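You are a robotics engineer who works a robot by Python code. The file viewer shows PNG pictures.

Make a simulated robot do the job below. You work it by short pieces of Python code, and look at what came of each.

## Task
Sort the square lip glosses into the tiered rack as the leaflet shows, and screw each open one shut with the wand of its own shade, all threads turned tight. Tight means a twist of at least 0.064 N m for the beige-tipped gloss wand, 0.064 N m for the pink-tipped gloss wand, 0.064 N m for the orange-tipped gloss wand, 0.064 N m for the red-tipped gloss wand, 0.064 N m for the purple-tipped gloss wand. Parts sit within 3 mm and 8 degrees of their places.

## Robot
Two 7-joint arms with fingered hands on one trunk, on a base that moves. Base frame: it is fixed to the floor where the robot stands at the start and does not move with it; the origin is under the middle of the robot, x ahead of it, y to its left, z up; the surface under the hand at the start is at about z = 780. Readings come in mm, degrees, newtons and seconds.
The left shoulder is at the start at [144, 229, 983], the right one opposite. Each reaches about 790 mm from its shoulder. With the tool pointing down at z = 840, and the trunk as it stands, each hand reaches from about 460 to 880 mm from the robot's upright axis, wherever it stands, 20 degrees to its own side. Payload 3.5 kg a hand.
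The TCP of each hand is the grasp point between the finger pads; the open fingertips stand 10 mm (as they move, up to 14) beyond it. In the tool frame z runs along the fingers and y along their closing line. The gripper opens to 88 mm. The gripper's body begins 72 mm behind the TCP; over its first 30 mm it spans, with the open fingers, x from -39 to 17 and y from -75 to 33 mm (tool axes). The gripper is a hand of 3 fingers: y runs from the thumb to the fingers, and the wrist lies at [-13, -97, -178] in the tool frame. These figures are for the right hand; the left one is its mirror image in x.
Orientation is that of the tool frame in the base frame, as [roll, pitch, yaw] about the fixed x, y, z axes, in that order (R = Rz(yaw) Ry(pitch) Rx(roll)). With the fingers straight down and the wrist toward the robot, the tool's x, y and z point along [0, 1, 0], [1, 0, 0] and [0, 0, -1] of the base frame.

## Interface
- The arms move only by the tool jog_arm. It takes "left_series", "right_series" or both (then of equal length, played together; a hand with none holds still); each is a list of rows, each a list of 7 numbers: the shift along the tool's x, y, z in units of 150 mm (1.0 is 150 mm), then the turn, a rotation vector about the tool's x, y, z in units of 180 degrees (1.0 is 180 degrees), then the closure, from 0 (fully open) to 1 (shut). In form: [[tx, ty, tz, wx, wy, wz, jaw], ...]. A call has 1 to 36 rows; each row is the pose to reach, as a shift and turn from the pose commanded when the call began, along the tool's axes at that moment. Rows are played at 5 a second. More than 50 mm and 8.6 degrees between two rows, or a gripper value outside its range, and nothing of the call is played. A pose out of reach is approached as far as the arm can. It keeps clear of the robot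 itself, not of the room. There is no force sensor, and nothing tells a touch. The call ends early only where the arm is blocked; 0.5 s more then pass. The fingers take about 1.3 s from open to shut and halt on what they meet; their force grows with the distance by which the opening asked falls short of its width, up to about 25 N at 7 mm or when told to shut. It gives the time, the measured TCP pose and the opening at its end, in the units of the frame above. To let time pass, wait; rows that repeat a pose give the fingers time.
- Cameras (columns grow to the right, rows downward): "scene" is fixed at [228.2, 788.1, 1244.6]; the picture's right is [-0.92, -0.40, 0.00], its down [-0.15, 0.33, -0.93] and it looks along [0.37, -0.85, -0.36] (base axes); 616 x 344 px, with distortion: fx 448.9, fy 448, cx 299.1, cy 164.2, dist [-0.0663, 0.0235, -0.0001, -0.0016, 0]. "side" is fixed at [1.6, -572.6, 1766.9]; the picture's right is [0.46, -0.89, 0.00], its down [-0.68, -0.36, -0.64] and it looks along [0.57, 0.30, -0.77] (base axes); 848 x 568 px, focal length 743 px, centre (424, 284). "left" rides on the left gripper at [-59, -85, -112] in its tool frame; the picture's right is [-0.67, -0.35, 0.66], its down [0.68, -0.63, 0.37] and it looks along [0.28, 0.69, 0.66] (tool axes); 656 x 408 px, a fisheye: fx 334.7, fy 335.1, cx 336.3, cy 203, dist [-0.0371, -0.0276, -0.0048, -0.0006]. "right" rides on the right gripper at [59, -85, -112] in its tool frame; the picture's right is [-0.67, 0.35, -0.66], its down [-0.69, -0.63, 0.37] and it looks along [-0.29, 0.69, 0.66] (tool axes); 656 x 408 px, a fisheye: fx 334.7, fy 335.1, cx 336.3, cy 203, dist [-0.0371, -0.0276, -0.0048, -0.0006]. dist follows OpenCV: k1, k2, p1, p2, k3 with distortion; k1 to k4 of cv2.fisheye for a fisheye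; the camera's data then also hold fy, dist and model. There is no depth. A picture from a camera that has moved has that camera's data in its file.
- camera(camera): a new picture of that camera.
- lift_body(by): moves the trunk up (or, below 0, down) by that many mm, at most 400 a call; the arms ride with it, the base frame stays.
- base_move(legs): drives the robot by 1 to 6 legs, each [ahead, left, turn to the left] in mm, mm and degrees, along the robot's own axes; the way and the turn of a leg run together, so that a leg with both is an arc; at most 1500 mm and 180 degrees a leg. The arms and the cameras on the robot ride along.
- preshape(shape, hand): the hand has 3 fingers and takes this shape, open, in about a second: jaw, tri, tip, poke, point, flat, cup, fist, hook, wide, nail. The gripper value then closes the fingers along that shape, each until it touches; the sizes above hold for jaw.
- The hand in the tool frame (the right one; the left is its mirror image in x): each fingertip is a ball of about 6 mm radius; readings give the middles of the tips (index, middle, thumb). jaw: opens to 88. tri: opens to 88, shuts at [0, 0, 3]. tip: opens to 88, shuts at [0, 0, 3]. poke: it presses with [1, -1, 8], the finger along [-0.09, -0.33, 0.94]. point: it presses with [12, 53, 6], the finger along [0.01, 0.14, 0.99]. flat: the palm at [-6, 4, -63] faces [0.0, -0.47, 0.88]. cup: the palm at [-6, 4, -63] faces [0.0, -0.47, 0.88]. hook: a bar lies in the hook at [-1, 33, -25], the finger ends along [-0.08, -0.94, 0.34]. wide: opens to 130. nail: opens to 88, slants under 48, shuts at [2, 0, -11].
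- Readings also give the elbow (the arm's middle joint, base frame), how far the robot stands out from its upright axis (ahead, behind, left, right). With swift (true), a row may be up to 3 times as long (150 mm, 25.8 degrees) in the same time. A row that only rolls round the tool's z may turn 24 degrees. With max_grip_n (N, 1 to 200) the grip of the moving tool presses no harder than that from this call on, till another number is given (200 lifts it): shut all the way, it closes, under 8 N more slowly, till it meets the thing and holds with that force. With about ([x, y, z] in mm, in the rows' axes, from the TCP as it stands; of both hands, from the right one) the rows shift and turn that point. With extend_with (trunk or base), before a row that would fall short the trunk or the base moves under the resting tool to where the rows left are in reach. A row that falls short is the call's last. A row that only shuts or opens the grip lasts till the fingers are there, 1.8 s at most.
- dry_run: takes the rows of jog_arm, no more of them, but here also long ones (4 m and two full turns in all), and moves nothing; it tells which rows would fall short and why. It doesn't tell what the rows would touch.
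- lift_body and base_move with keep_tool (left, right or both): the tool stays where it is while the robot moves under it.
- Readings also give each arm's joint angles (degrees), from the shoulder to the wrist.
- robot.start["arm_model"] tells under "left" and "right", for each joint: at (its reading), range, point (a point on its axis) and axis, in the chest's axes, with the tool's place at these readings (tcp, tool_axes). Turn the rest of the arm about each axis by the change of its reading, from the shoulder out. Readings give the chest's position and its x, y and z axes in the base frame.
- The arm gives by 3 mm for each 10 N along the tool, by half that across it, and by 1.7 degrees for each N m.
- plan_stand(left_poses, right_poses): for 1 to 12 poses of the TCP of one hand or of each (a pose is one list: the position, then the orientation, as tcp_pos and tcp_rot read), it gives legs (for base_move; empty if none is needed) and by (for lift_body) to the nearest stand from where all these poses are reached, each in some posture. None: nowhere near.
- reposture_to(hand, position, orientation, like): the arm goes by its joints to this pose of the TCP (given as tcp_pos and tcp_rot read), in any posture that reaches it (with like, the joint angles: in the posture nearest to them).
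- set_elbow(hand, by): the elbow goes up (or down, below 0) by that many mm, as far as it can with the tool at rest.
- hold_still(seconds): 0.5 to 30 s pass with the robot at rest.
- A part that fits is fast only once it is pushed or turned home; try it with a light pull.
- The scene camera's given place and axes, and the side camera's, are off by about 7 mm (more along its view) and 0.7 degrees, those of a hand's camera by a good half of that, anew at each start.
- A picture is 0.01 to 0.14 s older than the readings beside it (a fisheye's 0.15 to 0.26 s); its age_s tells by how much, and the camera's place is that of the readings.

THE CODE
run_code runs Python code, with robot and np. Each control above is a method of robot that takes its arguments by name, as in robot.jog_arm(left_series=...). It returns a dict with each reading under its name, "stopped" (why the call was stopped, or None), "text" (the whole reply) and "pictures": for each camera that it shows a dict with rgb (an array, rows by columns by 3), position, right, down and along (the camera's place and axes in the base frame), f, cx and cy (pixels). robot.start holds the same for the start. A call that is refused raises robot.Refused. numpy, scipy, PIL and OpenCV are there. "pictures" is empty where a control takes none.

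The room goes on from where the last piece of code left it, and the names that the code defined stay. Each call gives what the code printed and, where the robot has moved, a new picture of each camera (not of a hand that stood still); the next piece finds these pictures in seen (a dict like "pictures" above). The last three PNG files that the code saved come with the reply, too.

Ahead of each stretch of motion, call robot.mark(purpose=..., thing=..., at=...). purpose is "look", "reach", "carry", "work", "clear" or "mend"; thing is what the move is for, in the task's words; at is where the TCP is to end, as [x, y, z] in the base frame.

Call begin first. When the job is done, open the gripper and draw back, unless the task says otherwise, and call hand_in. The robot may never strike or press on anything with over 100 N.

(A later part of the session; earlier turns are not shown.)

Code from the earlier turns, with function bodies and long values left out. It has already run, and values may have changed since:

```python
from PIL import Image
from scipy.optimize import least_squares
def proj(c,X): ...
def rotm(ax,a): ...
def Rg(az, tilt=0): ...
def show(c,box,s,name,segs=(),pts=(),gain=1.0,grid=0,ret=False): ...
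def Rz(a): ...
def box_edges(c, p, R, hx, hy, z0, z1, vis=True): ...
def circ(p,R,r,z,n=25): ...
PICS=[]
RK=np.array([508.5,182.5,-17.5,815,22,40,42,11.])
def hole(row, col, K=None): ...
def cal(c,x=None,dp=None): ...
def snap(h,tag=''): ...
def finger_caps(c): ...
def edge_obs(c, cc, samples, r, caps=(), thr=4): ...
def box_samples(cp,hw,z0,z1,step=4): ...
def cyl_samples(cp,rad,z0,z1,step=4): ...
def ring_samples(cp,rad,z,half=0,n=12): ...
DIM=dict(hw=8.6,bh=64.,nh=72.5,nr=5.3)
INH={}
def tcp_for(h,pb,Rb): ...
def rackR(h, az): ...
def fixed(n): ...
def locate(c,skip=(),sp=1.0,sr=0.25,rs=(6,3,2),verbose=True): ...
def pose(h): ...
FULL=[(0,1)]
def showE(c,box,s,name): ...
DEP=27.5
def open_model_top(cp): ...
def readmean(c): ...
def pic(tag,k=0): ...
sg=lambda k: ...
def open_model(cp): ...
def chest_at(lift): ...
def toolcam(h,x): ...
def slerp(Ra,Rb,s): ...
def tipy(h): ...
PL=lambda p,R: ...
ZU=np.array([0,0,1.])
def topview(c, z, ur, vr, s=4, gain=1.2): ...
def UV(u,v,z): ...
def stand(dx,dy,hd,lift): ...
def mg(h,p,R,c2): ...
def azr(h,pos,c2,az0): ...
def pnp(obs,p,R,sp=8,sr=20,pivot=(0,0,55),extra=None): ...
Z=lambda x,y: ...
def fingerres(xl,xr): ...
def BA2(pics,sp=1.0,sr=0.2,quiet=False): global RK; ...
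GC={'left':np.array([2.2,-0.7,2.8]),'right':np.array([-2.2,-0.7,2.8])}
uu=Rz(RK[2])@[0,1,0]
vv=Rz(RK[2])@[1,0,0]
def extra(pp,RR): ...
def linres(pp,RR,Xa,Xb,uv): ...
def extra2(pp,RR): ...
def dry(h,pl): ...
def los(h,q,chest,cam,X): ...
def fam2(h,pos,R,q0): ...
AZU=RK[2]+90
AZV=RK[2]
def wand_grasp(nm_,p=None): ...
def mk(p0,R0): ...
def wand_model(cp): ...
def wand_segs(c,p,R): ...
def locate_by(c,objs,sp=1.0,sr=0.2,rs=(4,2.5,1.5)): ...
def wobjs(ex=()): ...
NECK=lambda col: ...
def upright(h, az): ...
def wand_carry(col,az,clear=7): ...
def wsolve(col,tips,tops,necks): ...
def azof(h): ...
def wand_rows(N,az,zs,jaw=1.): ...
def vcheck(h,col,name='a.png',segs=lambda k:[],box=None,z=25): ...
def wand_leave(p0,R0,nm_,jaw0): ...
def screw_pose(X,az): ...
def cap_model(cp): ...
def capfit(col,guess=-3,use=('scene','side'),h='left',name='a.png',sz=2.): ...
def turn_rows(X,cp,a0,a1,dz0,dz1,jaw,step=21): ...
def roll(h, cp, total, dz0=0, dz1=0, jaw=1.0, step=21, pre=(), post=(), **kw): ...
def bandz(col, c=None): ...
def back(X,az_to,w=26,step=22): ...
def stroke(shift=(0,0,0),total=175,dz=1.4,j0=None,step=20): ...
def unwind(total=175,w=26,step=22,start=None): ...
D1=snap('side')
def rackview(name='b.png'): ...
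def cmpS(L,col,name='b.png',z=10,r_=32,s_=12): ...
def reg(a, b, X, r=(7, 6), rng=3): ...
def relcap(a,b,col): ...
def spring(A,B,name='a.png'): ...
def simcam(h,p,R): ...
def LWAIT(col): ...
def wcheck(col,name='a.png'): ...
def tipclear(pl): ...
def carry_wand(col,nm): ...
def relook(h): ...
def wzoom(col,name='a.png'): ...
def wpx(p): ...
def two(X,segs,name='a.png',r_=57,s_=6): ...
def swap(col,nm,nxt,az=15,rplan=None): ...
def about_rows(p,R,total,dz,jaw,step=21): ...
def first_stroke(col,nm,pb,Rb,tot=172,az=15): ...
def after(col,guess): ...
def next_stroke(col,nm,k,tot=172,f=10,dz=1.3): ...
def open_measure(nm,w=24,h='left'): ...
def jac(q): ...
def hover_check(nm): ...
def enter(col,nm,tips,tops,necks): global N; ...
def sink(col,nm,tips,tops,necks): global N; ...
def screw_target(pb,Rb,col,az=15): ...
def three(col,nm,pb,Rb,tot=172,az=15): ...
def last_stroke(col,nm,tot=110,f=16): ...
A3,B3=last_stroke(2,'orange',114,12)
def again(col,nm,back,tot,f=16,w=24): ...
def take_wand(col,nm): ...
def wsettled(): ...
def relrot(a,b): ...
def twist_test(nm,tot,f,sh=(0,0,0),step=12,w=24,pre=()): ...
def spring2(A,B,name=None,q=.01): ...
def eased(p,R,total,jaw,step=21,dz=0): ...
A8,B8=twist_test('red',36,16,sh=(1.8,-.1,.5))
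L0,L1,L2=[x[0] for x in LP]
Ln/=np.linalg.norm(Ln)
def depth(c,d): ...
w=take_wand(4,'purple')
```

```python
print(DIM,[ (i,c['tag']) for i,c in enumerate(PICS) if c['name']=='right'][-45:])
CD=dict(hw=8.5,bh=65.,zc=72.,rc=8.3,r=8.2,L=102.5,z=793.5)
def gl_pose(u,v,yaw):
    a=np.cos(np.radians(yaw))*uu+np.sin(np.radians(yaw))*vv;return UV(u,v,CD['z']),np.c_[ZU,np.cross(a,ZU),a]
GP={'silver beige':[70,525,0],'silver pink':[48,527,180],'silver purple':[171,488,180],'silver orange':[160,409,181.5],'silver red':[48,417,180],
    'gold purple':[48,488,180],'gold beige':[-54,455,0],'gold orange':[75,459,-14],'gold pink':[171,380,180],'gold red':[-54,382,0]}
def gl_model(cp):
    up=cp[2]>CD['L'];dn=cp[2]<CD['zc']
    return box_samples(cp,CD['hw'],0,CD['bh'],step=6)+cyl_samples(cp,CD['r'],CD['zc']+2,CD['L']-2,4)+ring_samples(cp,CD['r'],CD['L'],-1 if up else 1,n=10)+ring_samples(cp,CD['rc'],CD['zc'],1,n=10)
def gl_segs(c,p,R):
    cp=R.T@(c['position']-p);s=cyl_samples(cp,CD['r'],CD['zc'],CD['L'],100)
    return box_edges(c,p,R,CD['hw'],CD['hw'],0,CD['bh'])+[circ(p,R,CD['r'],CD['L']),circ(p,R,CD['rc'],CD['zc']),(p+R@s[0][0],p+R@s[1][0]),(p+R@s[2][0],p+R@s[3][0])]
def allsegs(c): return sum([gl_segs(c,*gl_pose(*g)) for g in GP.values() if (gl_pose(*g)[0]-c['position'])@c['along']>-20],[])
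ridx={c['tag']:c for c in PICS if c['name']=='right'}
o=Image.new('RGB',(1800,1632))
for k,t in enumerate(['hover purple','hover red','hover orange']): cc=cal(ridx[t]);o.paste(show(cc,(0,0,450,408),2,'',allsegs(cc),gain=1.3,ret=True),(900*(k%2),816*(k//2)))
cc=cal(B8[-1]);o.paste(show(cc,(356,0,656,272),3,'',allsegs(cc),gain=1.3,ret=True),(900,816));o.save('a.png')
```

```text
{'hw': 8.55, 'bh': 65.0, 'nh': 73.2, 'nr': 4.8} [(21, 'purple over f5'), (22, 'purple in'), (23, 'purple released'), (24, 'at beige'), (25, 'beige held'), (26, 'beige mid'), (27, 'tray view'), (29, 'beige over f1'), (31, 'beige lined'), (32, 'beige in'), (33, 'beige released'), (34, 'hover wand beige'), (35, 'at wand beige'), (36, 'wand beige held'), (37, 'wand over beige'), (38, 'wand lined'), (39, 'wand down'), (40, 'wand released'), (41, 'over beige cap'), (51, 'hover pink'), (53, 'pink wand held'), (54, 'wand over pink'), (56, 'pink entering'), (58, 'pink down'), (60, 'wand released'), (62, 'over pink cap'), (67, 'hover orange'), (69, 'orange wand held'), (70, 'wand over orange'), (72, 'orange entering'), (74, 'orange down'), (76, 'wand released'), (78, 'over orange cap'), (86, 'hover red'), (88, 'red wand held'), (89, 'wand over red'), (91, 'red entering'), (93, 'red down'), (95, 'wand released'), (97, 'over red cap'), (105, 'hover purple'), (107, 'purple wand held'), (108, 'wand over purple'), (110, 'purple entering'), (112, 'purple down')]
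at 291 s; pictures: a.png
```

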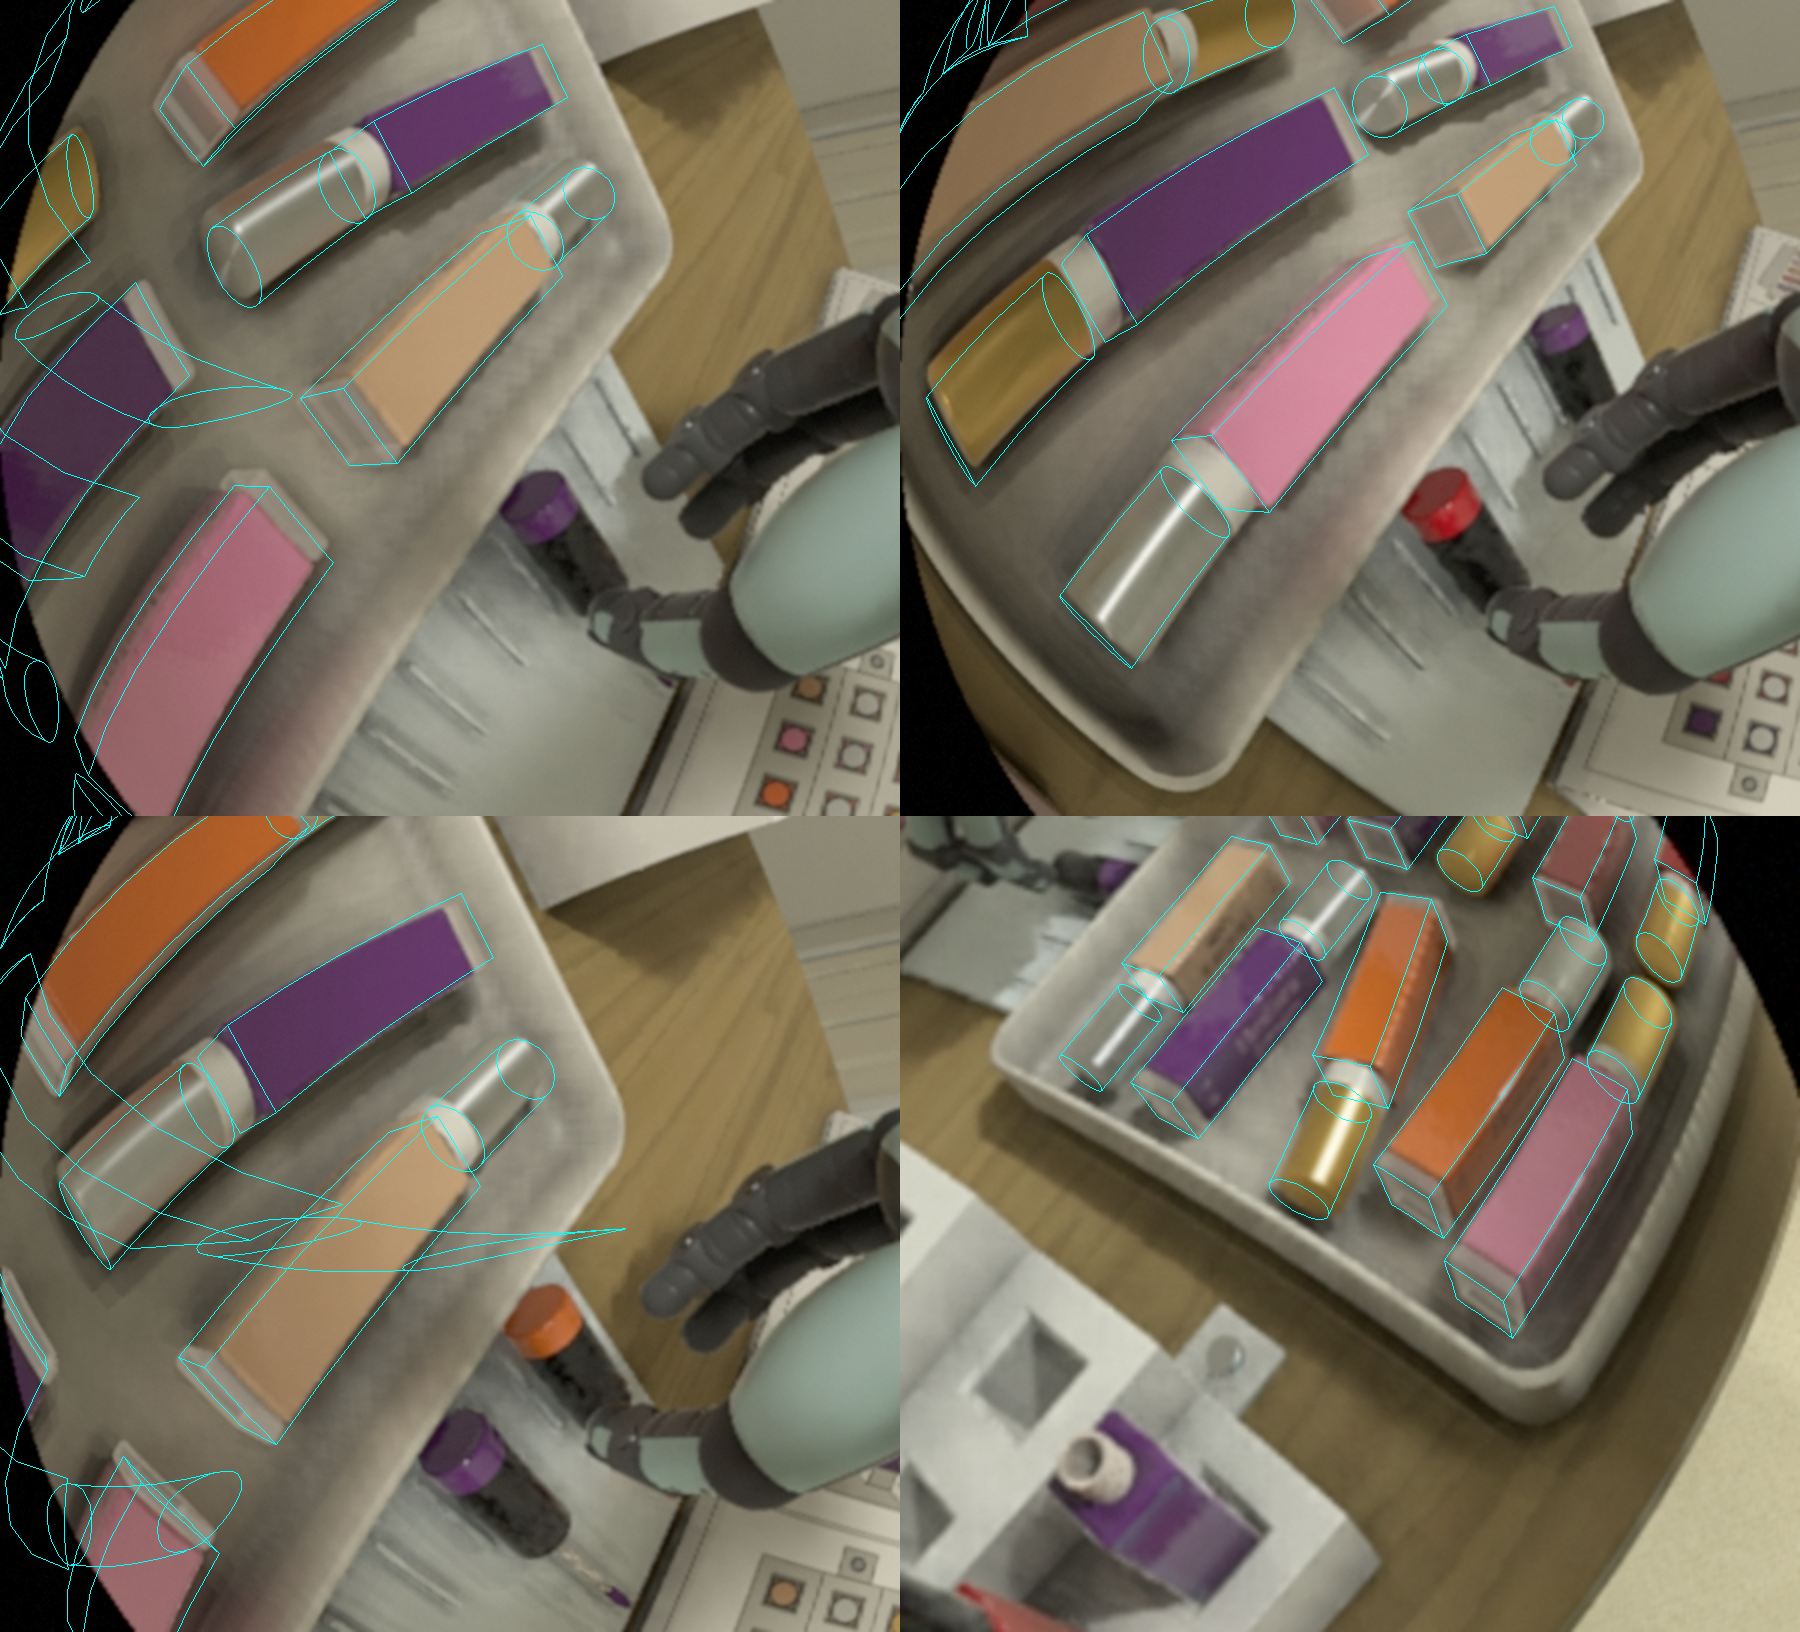

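```python
lidx={c['tag']:c for c in PICS if c['name']=='left'}
def vis(cc,X): 
    d=X-cc['position'];return (d@cc['along'])/np.linalg.norm(d)>np.cos(np.radians(57))
def gl_obs(c,cc,names,r):
    out=[];hand=c['name'] in('left','right');caps=finger_caps(c) if hand else ()
    for n_ in names:
        p,R=gl_pose(*GP[n_]);sm=gl_model(R.T@(cc['position']-p));sm=[(a,t) for a,t in sm if vis(cc,p+R@a) and (a[0]>-7.5)]
        for k,uv,nn in edge_obs(c,cc,[(p+R@a,R@t) for a,t in sm],r,caps,thr=3): out.append((n_,sm[k][0],uv,nn))
    return out
def shape(Xl,s):
    # Xl under the current sizes -> under changed sizes (dL,dbh,dr,dzc)
    X=Xl.copy();z=Xl[:,2];cap=z>CD['bh']+1
    X[:,2]=np.where(z>CD['L']-.1,z+s[0],np.where(abs(z-CD['zc'])<.1,z+s[3],np.where(cap,z,z*(1+s[1]/CD['bh']))));X[cap,:2]*=1+s[2]/CD['r'];return X
def tray_fit(views,names,rs_=(4,2.5,1.5),fit_shape=True):
    G0={n_:np.array(GP[n_],float) for n_ in names};D0=[c.get('dp',np.zeros(6)).copy() for c in views];D=[d.copy() for d in D0]
    for r in rs_:
        O=[]
        for c,d in zip(views,D):
            ob=gl_obs(c,cal(c,dp=d),names,r if c['name'] in('left','right') else min(r,2))
            O.append({n_:(np.array([o[1] for o in ob if o[0]==n_]),np.array([o[2] for o in ob if o[0]==n_]),np.array([o[3] for o in ob if o[0]==n_])) for n_ in set(o[0] for o in ob)})
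        nG=len(names)
        def ee(x):
            E=[];P_={n_:gl_pose(*x[3*i:3*i+3]) for i,n_ in enumerate(names)};s=x[3*nG:3*nG+5]
            for j,(c,ob) in enumerate(zip(views,O)):
                cc=cal(c,dp=x[3*nG+5+6*j:][:6])
                for n_,(Xl,uv,nn) in ob.items(): p,R=P_[n_];E.append(((proj(cc,p+[0,0,s[4]]+shape(Xl,s)@R.T)-uv)*nn).sum(1))
            return np.concatenate(E)
        x0=np.r_[np.concatenate([GP[n_] for n_ in names]),np.zeros(5),np.concatenate(D)]
        pr=np.r_[np.concatenate([G0[n_] for n_ in names]),np.zeros(5),np.concatenate(D0)];sg=np.r_[np.tile([3,3,2.],nG),np.array([2,1,.5,1,1.])*(1 if fit_shape else .001),np.tile([.7,.7,.7,.15,.15,.15],len(views))]
        def f(x):
            e=ee(x)/.7;return np.r_[np.sign(e)*np.sqrt(np.log1p(e*e))*.5,(x-pr)/sg]
        x=least_squares(f,x0,max_nfev=12).x;e=ee(x)
        for i,n_ in enumerate(names): GP[n_]=x[3*i:3*i+3]
        s=x[3*nG:3*nG+5]
        for k,v in zip(('L','bh','r','zc','z'),s): CD[k]+=v
        CD['rc']+=s[2];D=[x[3*nG+5+6*j:][:6] for j in range(len(views))];print(len(e),(abs(e)<1).mean().round(2),end=' | ')
    print({k:round(v,2) for k,v in CD.items()})
    for n_ in names: print(n_,GP[n_])
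    for c,d,d0 in zip(views,D,D0):
        if c['name'] in('left','right'): print(c['tag'],d-d0);c['dp']=d
side=snap('side');SIDE2=D1
for c in (B8[-1],): locate(c,skip=FULL)
VW=[ridx[t] for t in('hover purple','hover red','hover orange','hover pink','hover wand beige','tray view')]+[B8[-1],lidx['red back'],B3[-1],D1]
import time;t0=time.time();tray_fit(VW,list(GP));print(time.time()-t0)
def allsegs(c): return [s for g in GP.values() for s in gl_segs(c,*gl_pose(*g)) if all(vis(c,np.array(x)) for x in s)]
o=Image.new('RGB',(1800,1632))
for k,t in enumerate(['hover purple','tray view']): cc=cal(ridx[t]);o.paste(show(cc,(0,0,450,408),2,'',allsegs(cc),gain=1.3,ret=True),(900*(k%2),816*(k//2)))
cc=cal(D1);o.paste(show(cc,(170,285,395,489),4,'',allsegs(cc),gain=1.3,ret=True),(0,816))
cc=cal(B8[-1]);o.paste(show(cc,(356,0,656,272),3,'',allsegs(cc),gain=1.3,ret=True),(900,816));o.save('a.png')
```

```text
locate n 26 in 17 rms px 0.51 shift from first guess [-0.19 -0.32 -0.26  0.01 -0.03  0.01]
2748 0.7 | 2774 0.81 | 2717 0.88 | {'hw': 8.5, 'bh': np.float64(65.3), 'zc': np.float64(72.69), 'rc': np.float64(9.08), 'r': np.float64(8.98), 'L': np.float64(101.02), 'z': np.float64(793.28)}
silver beige [ 68.5  523.97  -1.34]
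silver pink [ 49.67 524.22 178.14]
silver purple [169.48 488.48 181.87]
silver orange [159.14 409.6  182.37]
silver red [ 49.68 416.63 179.25]
gold purple [ 49.62 488.53 181.82]
gold beige [-51.72 452.67   1.14]
gold orange [ 73.56 457.35 -13.8 ]
gold pink [169.55 380.29 180.25]
gold red [-51.47 380.69   1.05]
hover purple [-0.03  0.08 -0.38  0.02 -0.   -0.03]
hover red [ 0.25  0.76 -0.19  0.11 -0.02  0.02]
hover orange [-0.84 -0.24  0.42 -0.01  0.07  0.1 ]
hover pink [-0.67 -0.08  0.43  0.07  0.04 -0.06]
hover wand beige [-0.36  0.02  0.09  0.02  0.05  0.03]
tray view [-0.31 -0.11 -0.12  0.03  0.05 -0.02]
 [ 0.48 -0.33 -0.34 -0.02 -0.02 -0.03]
red back [ 0.35 -0.03 -0.57  0.06  0.03  0.04]
 [-0.3  -0.2  -0.18  0.08  0.07 -0.11]
15.57039999961853
at 291 s; pictures: a.png
```

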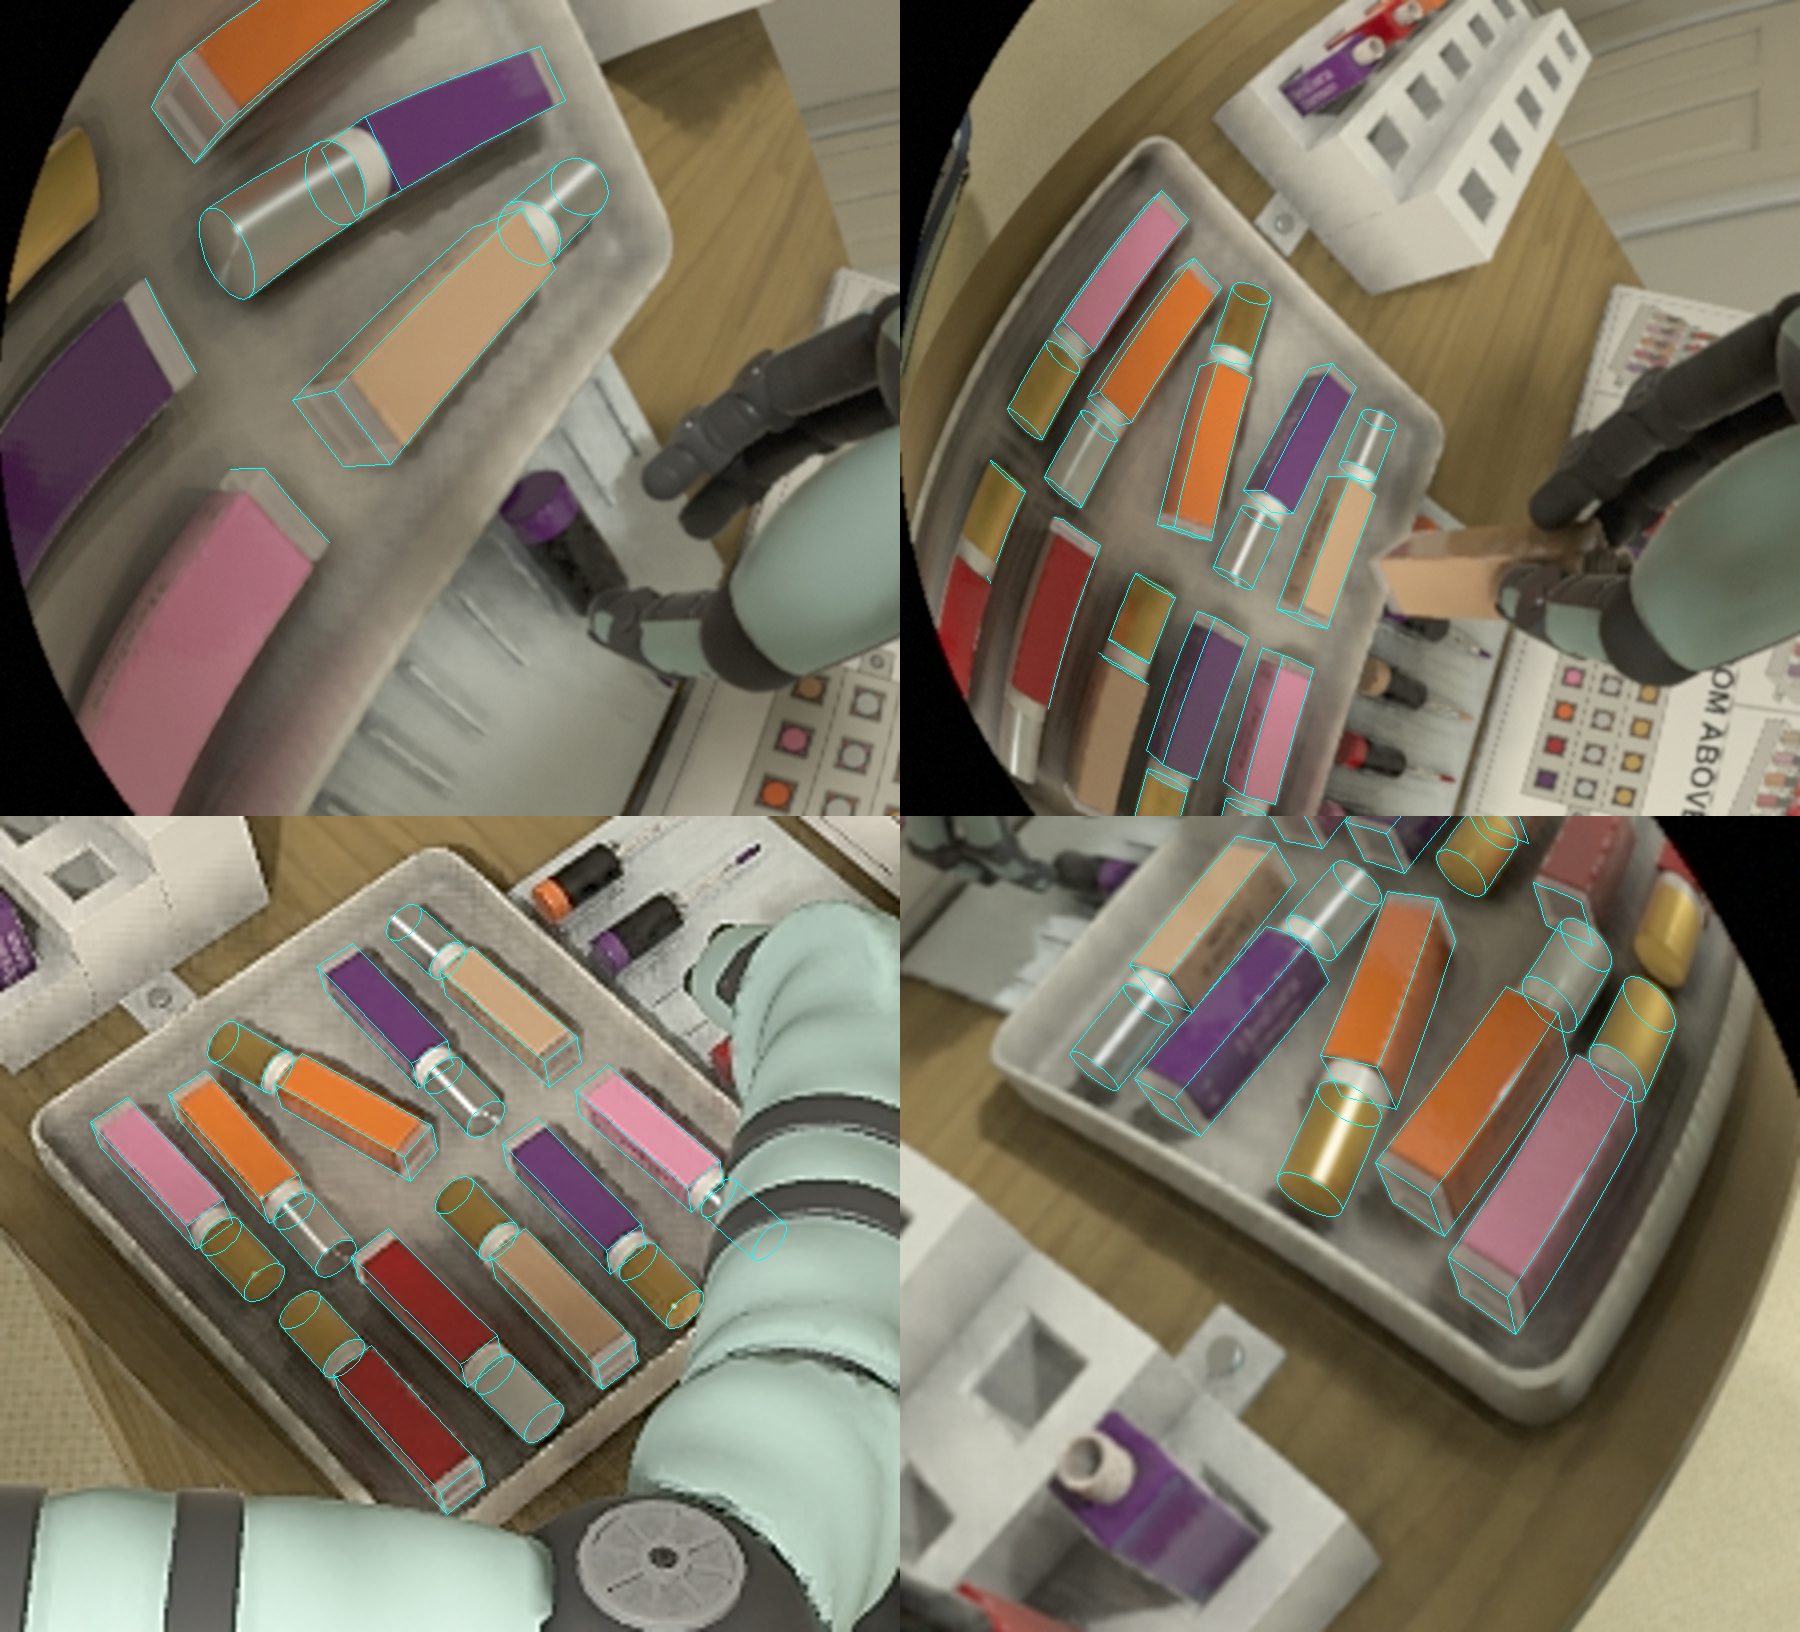

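```python
def handcaps(h,w,tips=None):
    sg=1 if h=='right' else -1;y=w/2+6;v=lambda x,yy,z:np.array([sg*x,yy,z],float);e=(y-18)
    C=[]
    for x0,x1,x2 in((5,8,10),(-9.3,-12,-13)):
        C+=[(v(x0,y,3),v(x0,y+4,-7),6.2),(v(x0,y+4,-7),v((x0+x1)/2,y+9-.1*e,-22),7.5),(v((x0+x1)/2,y+9-.1*e,-22),v(x1,y+10-.25*e,-35),8),(v(x1,y+10-.25*e,-35),v(x2,14,-66),9)]
    C+=[(v(0,-y,2),v(0,-y-4,-8),6.5),(v(0,-y-4,-8),v(1,-y-11+.2*e,-24),8.5),(v(1,-y-11+.2*e,-24),v(2,-30,-40),10),(v(2,-30,-42),v(4,-31,-60),13)]
    C+=[(v(x,10,-72),v(x2,-40,-80),12) for x,x2 in((8,4),(-12,-14))]
    ax=np.array([0,-.85,-.52]);b=np.cross(ax,[1,0,0]);c0=v(-11,-54,-90)
    A_=np.linspace(0,2*np.pi,9);ring=[c0+21*(np.cos(a)*np.array([1,0,0])+np.sin(a)*b) for a in A_];C+=[(a,b_,8) for a,b_ in zip(ring[:-1],ring[1:])]
    C+=[(c0+ax*25,v(-13,-92,-140),27),(v(-13,-92,-140),v(-13,-97,-178),34)]
    cam=v(59,-85,-112)-v(-.29,.69,.66)*9;C+=[(cam,cam+1e-3,17),(cam,v(15,-66,-98),8)]
    return C
def capsegs(c,p,R,C):
    out=[]
    for a,b,r in C:
        a,b=p+R@a,p+R@b;d=(a-c['position']);d/=np.linalg.norm(d);t=b-a;t=t-d*(t@d);t=t/np.linalg.norm(t) if np.linalg.norm(t)>.1 else np.cross(d,ZU)/np.linalg.norm(np.cross(d,ZU));n=np.cross(d,t)
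        th=np.linspace(np.pi/2,1.5*np.pi,7);P_=[a+r*(np.cos(x)*t+np.sin(x)*n) for x in th]+[b-r*(np.cos(x)*t+np.sin(x)*n) for x in th];out.append(np.array(P_+P_[:1]))
    return out
cr=cal(ridx['wand over purple']);pL,RL=pose('left');CL=handcaps('left',24);cs,cd=fixed('scene')[1],fixed('side')[1]
o=Image.new('RGB',(1800,1500));o.paste(show(cr,(10,0,330,240),3,'',capsegs(cr,pL,RL,CL),gain=1.5,ret=True),(0,0))
o.paste(show(cd,(0,135,165,275),5,'',capsegs(cd,pL,RL,CL),gain=1.5,ret=True),(965,0))
CR=handcaps('right',13);pR,RR=pose('right');o.paste(show(cd,(135,240,295,370),6,'',capsegs(cd,pR,RR,CR),gain=1.5,ret=True),(0,720))
o.paste(show(cs,(265,95,405,225),6,'',capsegs(cs,pR,RR,CR)+capsegs(cs,pL,RL,CL),gain=1.8,ret=True),(960,720));o.save('a.png')
```

```text
at 291 s; pictures: a.png
```

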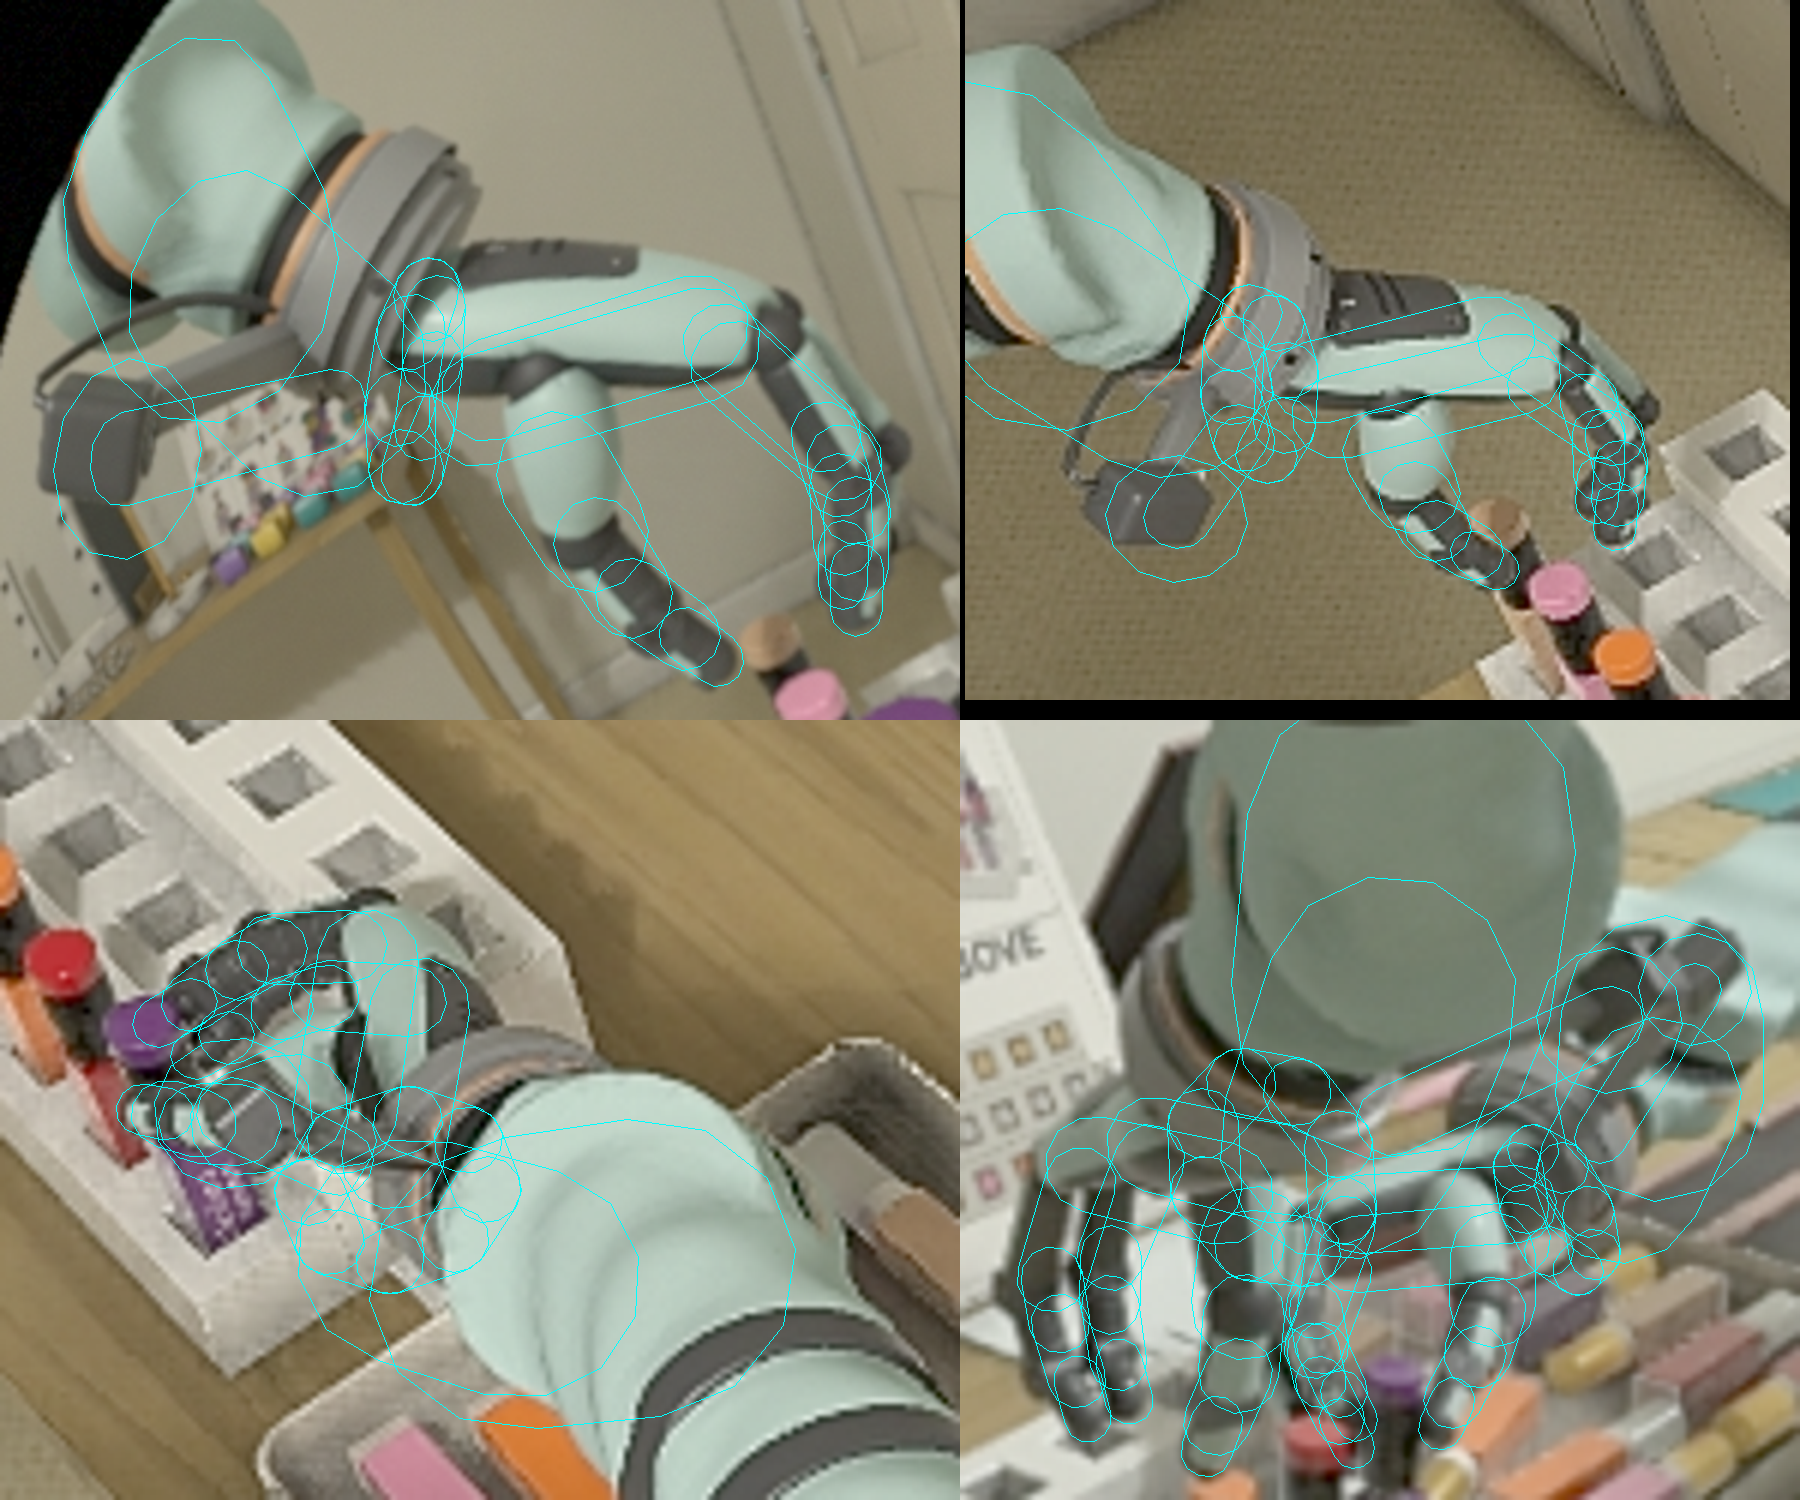

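```python
def handcaps(h,w):
    sg=1 if h=='right' else -1;y=w/2+6;v=lambda x,yy,z:np.array([sg*x,yy,z],float);e=(y-18);C=[]
    for nm,x0,x1,x2,k in(('index',5,8,10,0),('middle',-9.3,-11,-12,2)):
        C+=[(v(x0,y,3),v(x0,y+4,-7),6.2,nm+' tip'),(v(x0,y+4,-7),v((x0+x1)/2,y+9+k-.1*e,-22),7.3,nm),(v((x0+x1)/2,y+9+k-.1*e,-22),v(x1,y+10+k-.25*e,-35),8,nm),(v(x1,y+10+k-.25*e,-35),v(x2,17,-66),9,nm)]
    C+=[(v(0,-y,2),v(0,-y-4,-8),6.5,'thumb tip'),(v(0,-y-4,-8),v(1,-y-11+.2*e,-24),8.3,'thumb'),(v(1,-y-11+.2*e,-24),v(2,-30,-40),9.5,'thumb'),(v(2,-29,-46),v(4,-24,-72),12,'thumb')]
    C+=[(v(x,12,-72),v(x2,-36,-102),12,'palm') for x,x2 in((8,4),(-12,-14))]
    ax=np.array([0,-.6,-.8]);b=np.cross(ax,[1,0,0]);c0=v(-12,-54,-120)
    ring=[c0+25*(np.cos(a)*np.array([1,0,0])+np.sin(a)*b) for a in np.linspace(0,2*np.pi,9)];C+=[(a,b_,11,'flange') for a,b_ in zip(ring[:-1],ring[1:])]
    C+=[(c0+ax*38,v(-13,-97,-178),38,'wrist')]
    cam=v(59,-85,-112)-v(-.29,.69,.66)*12;C+=[(cam,cam+1e-3,17,'camera'),(cam,v(15,-66,-116),8,'bracket')]
    return C
def sdbox(Q,lo,hi):
    d=np.maximum(np.array(lo)-Q,Q-np.array(hi));return np.linalg.norm(np.maximum(d,0),axis=-1)+np.minimum(d.max(-1),0)
def sdcyl(Q,r,z0,z1):
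    d=np.stack([np.hypot(Q[...,0],Q[...,1])-r,np.maximum(z0-Q[...,2],Q[...,2]-z1)],-1);return np.linalg.norm(np.maximum(d,0),axis=-1)+np.minimum(d.max(-1),0)
def sdgl(Q): return np.minimum(sdbox(Q,(-8.5,-8.5,0),(8.5,8.5,65.3)),sdcyl(Q,8.8,65,101))
INTRAY=list(GP);PLACED=[]
def world(X,ex=(),tray=None,placed=None):
    Q=(X-np.array([RK[0],RK[1],0]))@Rz(RK[2]);D={}
    for k in range(3): D['tier%d'%k]=sdbox(Q,(-63+41.9*k,-100,700),(63,100,814.4+22*k))
    for rc in [(0,c) for c in range(5)]+list(PLACED if placed is None else placed): D['in%d%d'%rc]=sdgl((X-hole(*rc)+[0,0,DEP])@Rz(RK[2]))
    for n_ in (INTRAY if tray is None else tray):
        if n_ not in ex: p,R=gl_pose(*GP[n_]);D[n_]=sdgl((X-p)@R)
    T=np.stack([X@uu,X@vv,X[:,2]],1);D['floor']=X[:,2]-784.8
    D['wall']=np.min([sdbox(T,lo,hi) for lo,hi in(((-72,350,780),(-65,558,808)),((183,350,780),(190,558,808)),((-72,350,780),(190,357,808)),((-72,551,780),(190,558,808)))],0)
    D['leaflet']=np.where((X@uu>-20)&(X@uu<425),(X-L0)@(Ln*np.sign(-Ln@vv)),999)
    return D
def clear(h,p,R,w,held=None,n=4,thr=12,**kw):
    C=handcaps(h,w);X=[];r=[];nm=[]
    for a,b,rr,k in C:
        for s in np.linspace(0,1,5): X.append(p+R@(a+s*(b-a)));r.append(rr);nm.append(k)
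    if held is not None:
        for z in np.linspace(9,92,9): X.append(p+R@(held[0]+held[1][:,2]*z));r.append(11.5 if z<66 else 9);nm.append('gloss')
    D=world(np.array(X),**kw);out=sorted((round(float((d-r).min()),1),nm[int((d-r).argmin())],k) for k,d in D.items())
    return [o for o in out[:n] if o[0]<thr]
GZ=87.5
def gl_grasp(n_,tilt,gz=GZ,up=.6,dv=0):
    p,R=gl_pose(*GP[n_]);a=R[:,2];s=np.sign(a@uu);x=a*s;az=np.degrees(np.arctan2(x[1],x[0]))-90
    Rk=Rg(az,-s*tilt);return p+a*gz+[0,0,up]+Rk[:,1]*dv-Rk@GC['right'],Rk
def gl_inh(n_,tilt,piv=0,gz=GZ):
    tg,Rk=gl_grasp(n_,tilt,gz);p,R=gl_pose(*GP[n_]);a=Rk.T@R[:,2];Q=rotm([0,1,0],np.radians(piv)*np.sign(a[0]));g=GC['right']
    return g+Q@(Rk.T@(p-tg)-g),Q@Rk.T@R
COL=dict(beige=0,pink=1,orange=2,red=3,purple=4)
def slot(n_): return (1 if n_.startswith('silver') else 2,COL[n_.split()[1]])
def place_az(n_): return AZV if gl_pose(*GP[n_])[1][:,2]@uu>0 else AZU
ORDER=['silver beige','silver purple','silver red','silver orange','silver pink','gold beige','gold pink','gold orange','gold red','gold purple']
keep=INH['right'];tr=list(GP);pc=[]
for n_ in ORDER:
    for tilt in(20,26):
        tg,Rk=gl_grasp(n_,tilt);INH['right']=gl_inh(n_,tilt,4);p1,R1=tcp_for('right',hole(*slot(n_))-[0,0,DEP],rackR('right',place_az(n_)))
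        print(n_,tilt,'pick',[o for o in clear('right',tg,Rk,22,ex=[n_],tray=tr,placed=pc,n=5) if o[2]!='floor'],'\n      place elev',round(np.degrees(np.arcsin(-R1[2,2]))),clear('right',p1,R1,24,tray=tr,placed=pc))
    tr.remove(n_);pc.append(slot(n_))
INH['right']=keep
```

```text
silver beige 20 pick [(-3.3, 'thumb', 'silver purple'), (-2.5, 'index', 'wall')] 
      place elev 24 []
silver beige 26 pick [(-3.5, 'thumb', 'silver purple'), (-3.2, 'index', 'wall'), (11.9, 'camera', 'tier2')] 
      place elev 30 []
silver purple 20 pick [(-5.1, 'thumb', 'gold orange')] 
      place elev 24 [(5.8, 'index', 'in03')]
silver purple 26 pick [(-5.4, 'thumb', 'gold orange'), (9.6, 'middle', 'silver pink')] 
      place elev 30 [(8.9, 'index', 'in03')]
silver red 20 pick [(-3.6, 'middle', 'gold beige'), (0.3, 'thumb', 'gold red'), (5.3, 'middle', 'wall')] 
      place elev 24 [(4.6, 'thumb', 'in14'), (5.8, 'index', 'in02'), (9.9, 'thumb', 'in04')]
silver red 26 pick [(-4.3, 'middle', 'gold beige'), (0.3, 'thumb', 'gold red'), (2.6, 'middle', 'wall')] 
      place elev 30 [(4.5, 'thumb', 'in14'), (8.9, 'index', 'in02')]
silver orange 20 pick [(-5.4, 'thumb tip', 'gold pink')] 
      place elev 24 [(4.6, 'thumb', 'in13'), (5.8, 'index', 'in01'), (9.9, 'thumb', 'in03')]
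silver orange 26 pick [(-5.4, 'thumb tip', 'gold pink'), (11.5, 'thumb', 'gold red'), (11.8, 'middle', 'gold beige')] 
      place elev 30 [(4.5, 'thumb', 'in13'), (8.9, 'index', 'in01')]
silver pink 20 pick [(-7.7, 'middle', 'wall'), (7.0, 'thumb', 'gold purple')] 
      place elev 24 [(2.2, 'middle', 'in10'), (4.6, 'thumb', 'in12'), (5.8, 'index', 'in00'), (9.9, 'thumb', 'in02')]
silver pink 26 pick [(-9.1, 'middle', 'wall'), (6.9, 'thumb', 'gold purple')] 
      place elev 30 [(1.6, 'middle', 'in10'), (4.5, 'thumb', 'in12'), (8.9, 'index', 'in00')]
gold beige 20 pick [(-4.1, 'index', 'gold purple')] 
      place elev 24 []
gold beige 26 pick [(-4.8, 'index', 'gold purple')] 
      place elev 30 []
gold pink 20 pick [(-7.3, 'thumb', 'wall')] 
      place elev 24 [(2.2, 'middle', 'in20'), (5.8, 'index', 'in10'), (9.9, 'thumb', 'in12')]
gold pink 26 pick [(-7.5, 'thumb', 'wall')] 
      place elev 30 [(1.6, 'middle', 'in20'), (8.9, 'index', 'in10')]
gold orange 20 pick [(-2.6, 'index', 'wall')] 
      place elev 24 []
gold orange 26 pick [(-4.9, 'index', 'wall')] 
      place elev 30 []
gold red 20 pick [(-5.2, 'thumb', 'wall')] 
      place elev 24 []
gold red 26 pick [(-6.0, 'thumb', 'wall')] 
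      place elev 30 []
gold purple 20 pick [(4.2, 'middle', 'wall')] 
      place elev 24 [(2.2, 'middle', 'in23'), (5.8, 'index', 'in13')]
gold purple 26 pick [(1.5, 'middle', 'wall')] 
      place elev 30 [(1.6, 'middle', 'in23'), (8.9, 'index', 'in13')]
at 291 s; pictures: none, as the robot has not moved
```

```python
TR=dict(u0=-72.,u1=190.,v0=350.,v1=558.,z=808.,yaw=0.)
def rim_pts(T,ins=0,dz=0,n=14):
    out=[];c=np.array([(T['u0']+T['u1'])/2,(T['v0']+T['v1'])/2]);Q=Rz(T['yaw'])[:2,:2]
    for (a,b) in(((T['u0']+25,T['v0']+ins),(T['u1']-25,T['v0']+ins)),((T['u0']+25,T['v1']-ins),(T['u1']-25,T['v1']-ins)),((T['u0']+ins,T['v0']+25),(T['u0']+ins,T['v1']-25)),((T['u1']-ins,T['v0']+25),(T['u1']-ins,T['v1']-25))):
        out.append(np.array([UV(*(c+Q@(q-c)),T['z']+dz) for q in np.linspace(a,b,n)]))
    return out
def rimsegs(c,ins=(0,),dz=0): return [s for i in ins for P_ in rim_pts(TR,i,dz) for s in zip(P_[:-1],P_[1:]) if vis(c,s[0]) and vis(c,s[1])]
o=Image.new('RGB',(1800,1632))
for k,t in enumerate(['hover red','tray view']): cc=cal(ridx[t]);o.paste(show(cc,(0,0,450,408),2,'',rimsegs(cc,(0,7)),gain=1.3,ret=True),(900*(k%2),816*(k//2)))
cc=cal(D1);o.paste(show(cc,(170,285,395,489),4,'',rimsegs(cc,(0,7)),gain=1.3,ret=True),(0,816))
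cc=cal(B8[-1]);o.paste(show(cc,(356,0,656,272),3,'',rimsegs(cc,(0,7)),gain=1.3,ret=True),(900,816));o.save('a.png')
```

```text
at 291 s; pictures: a.png
```

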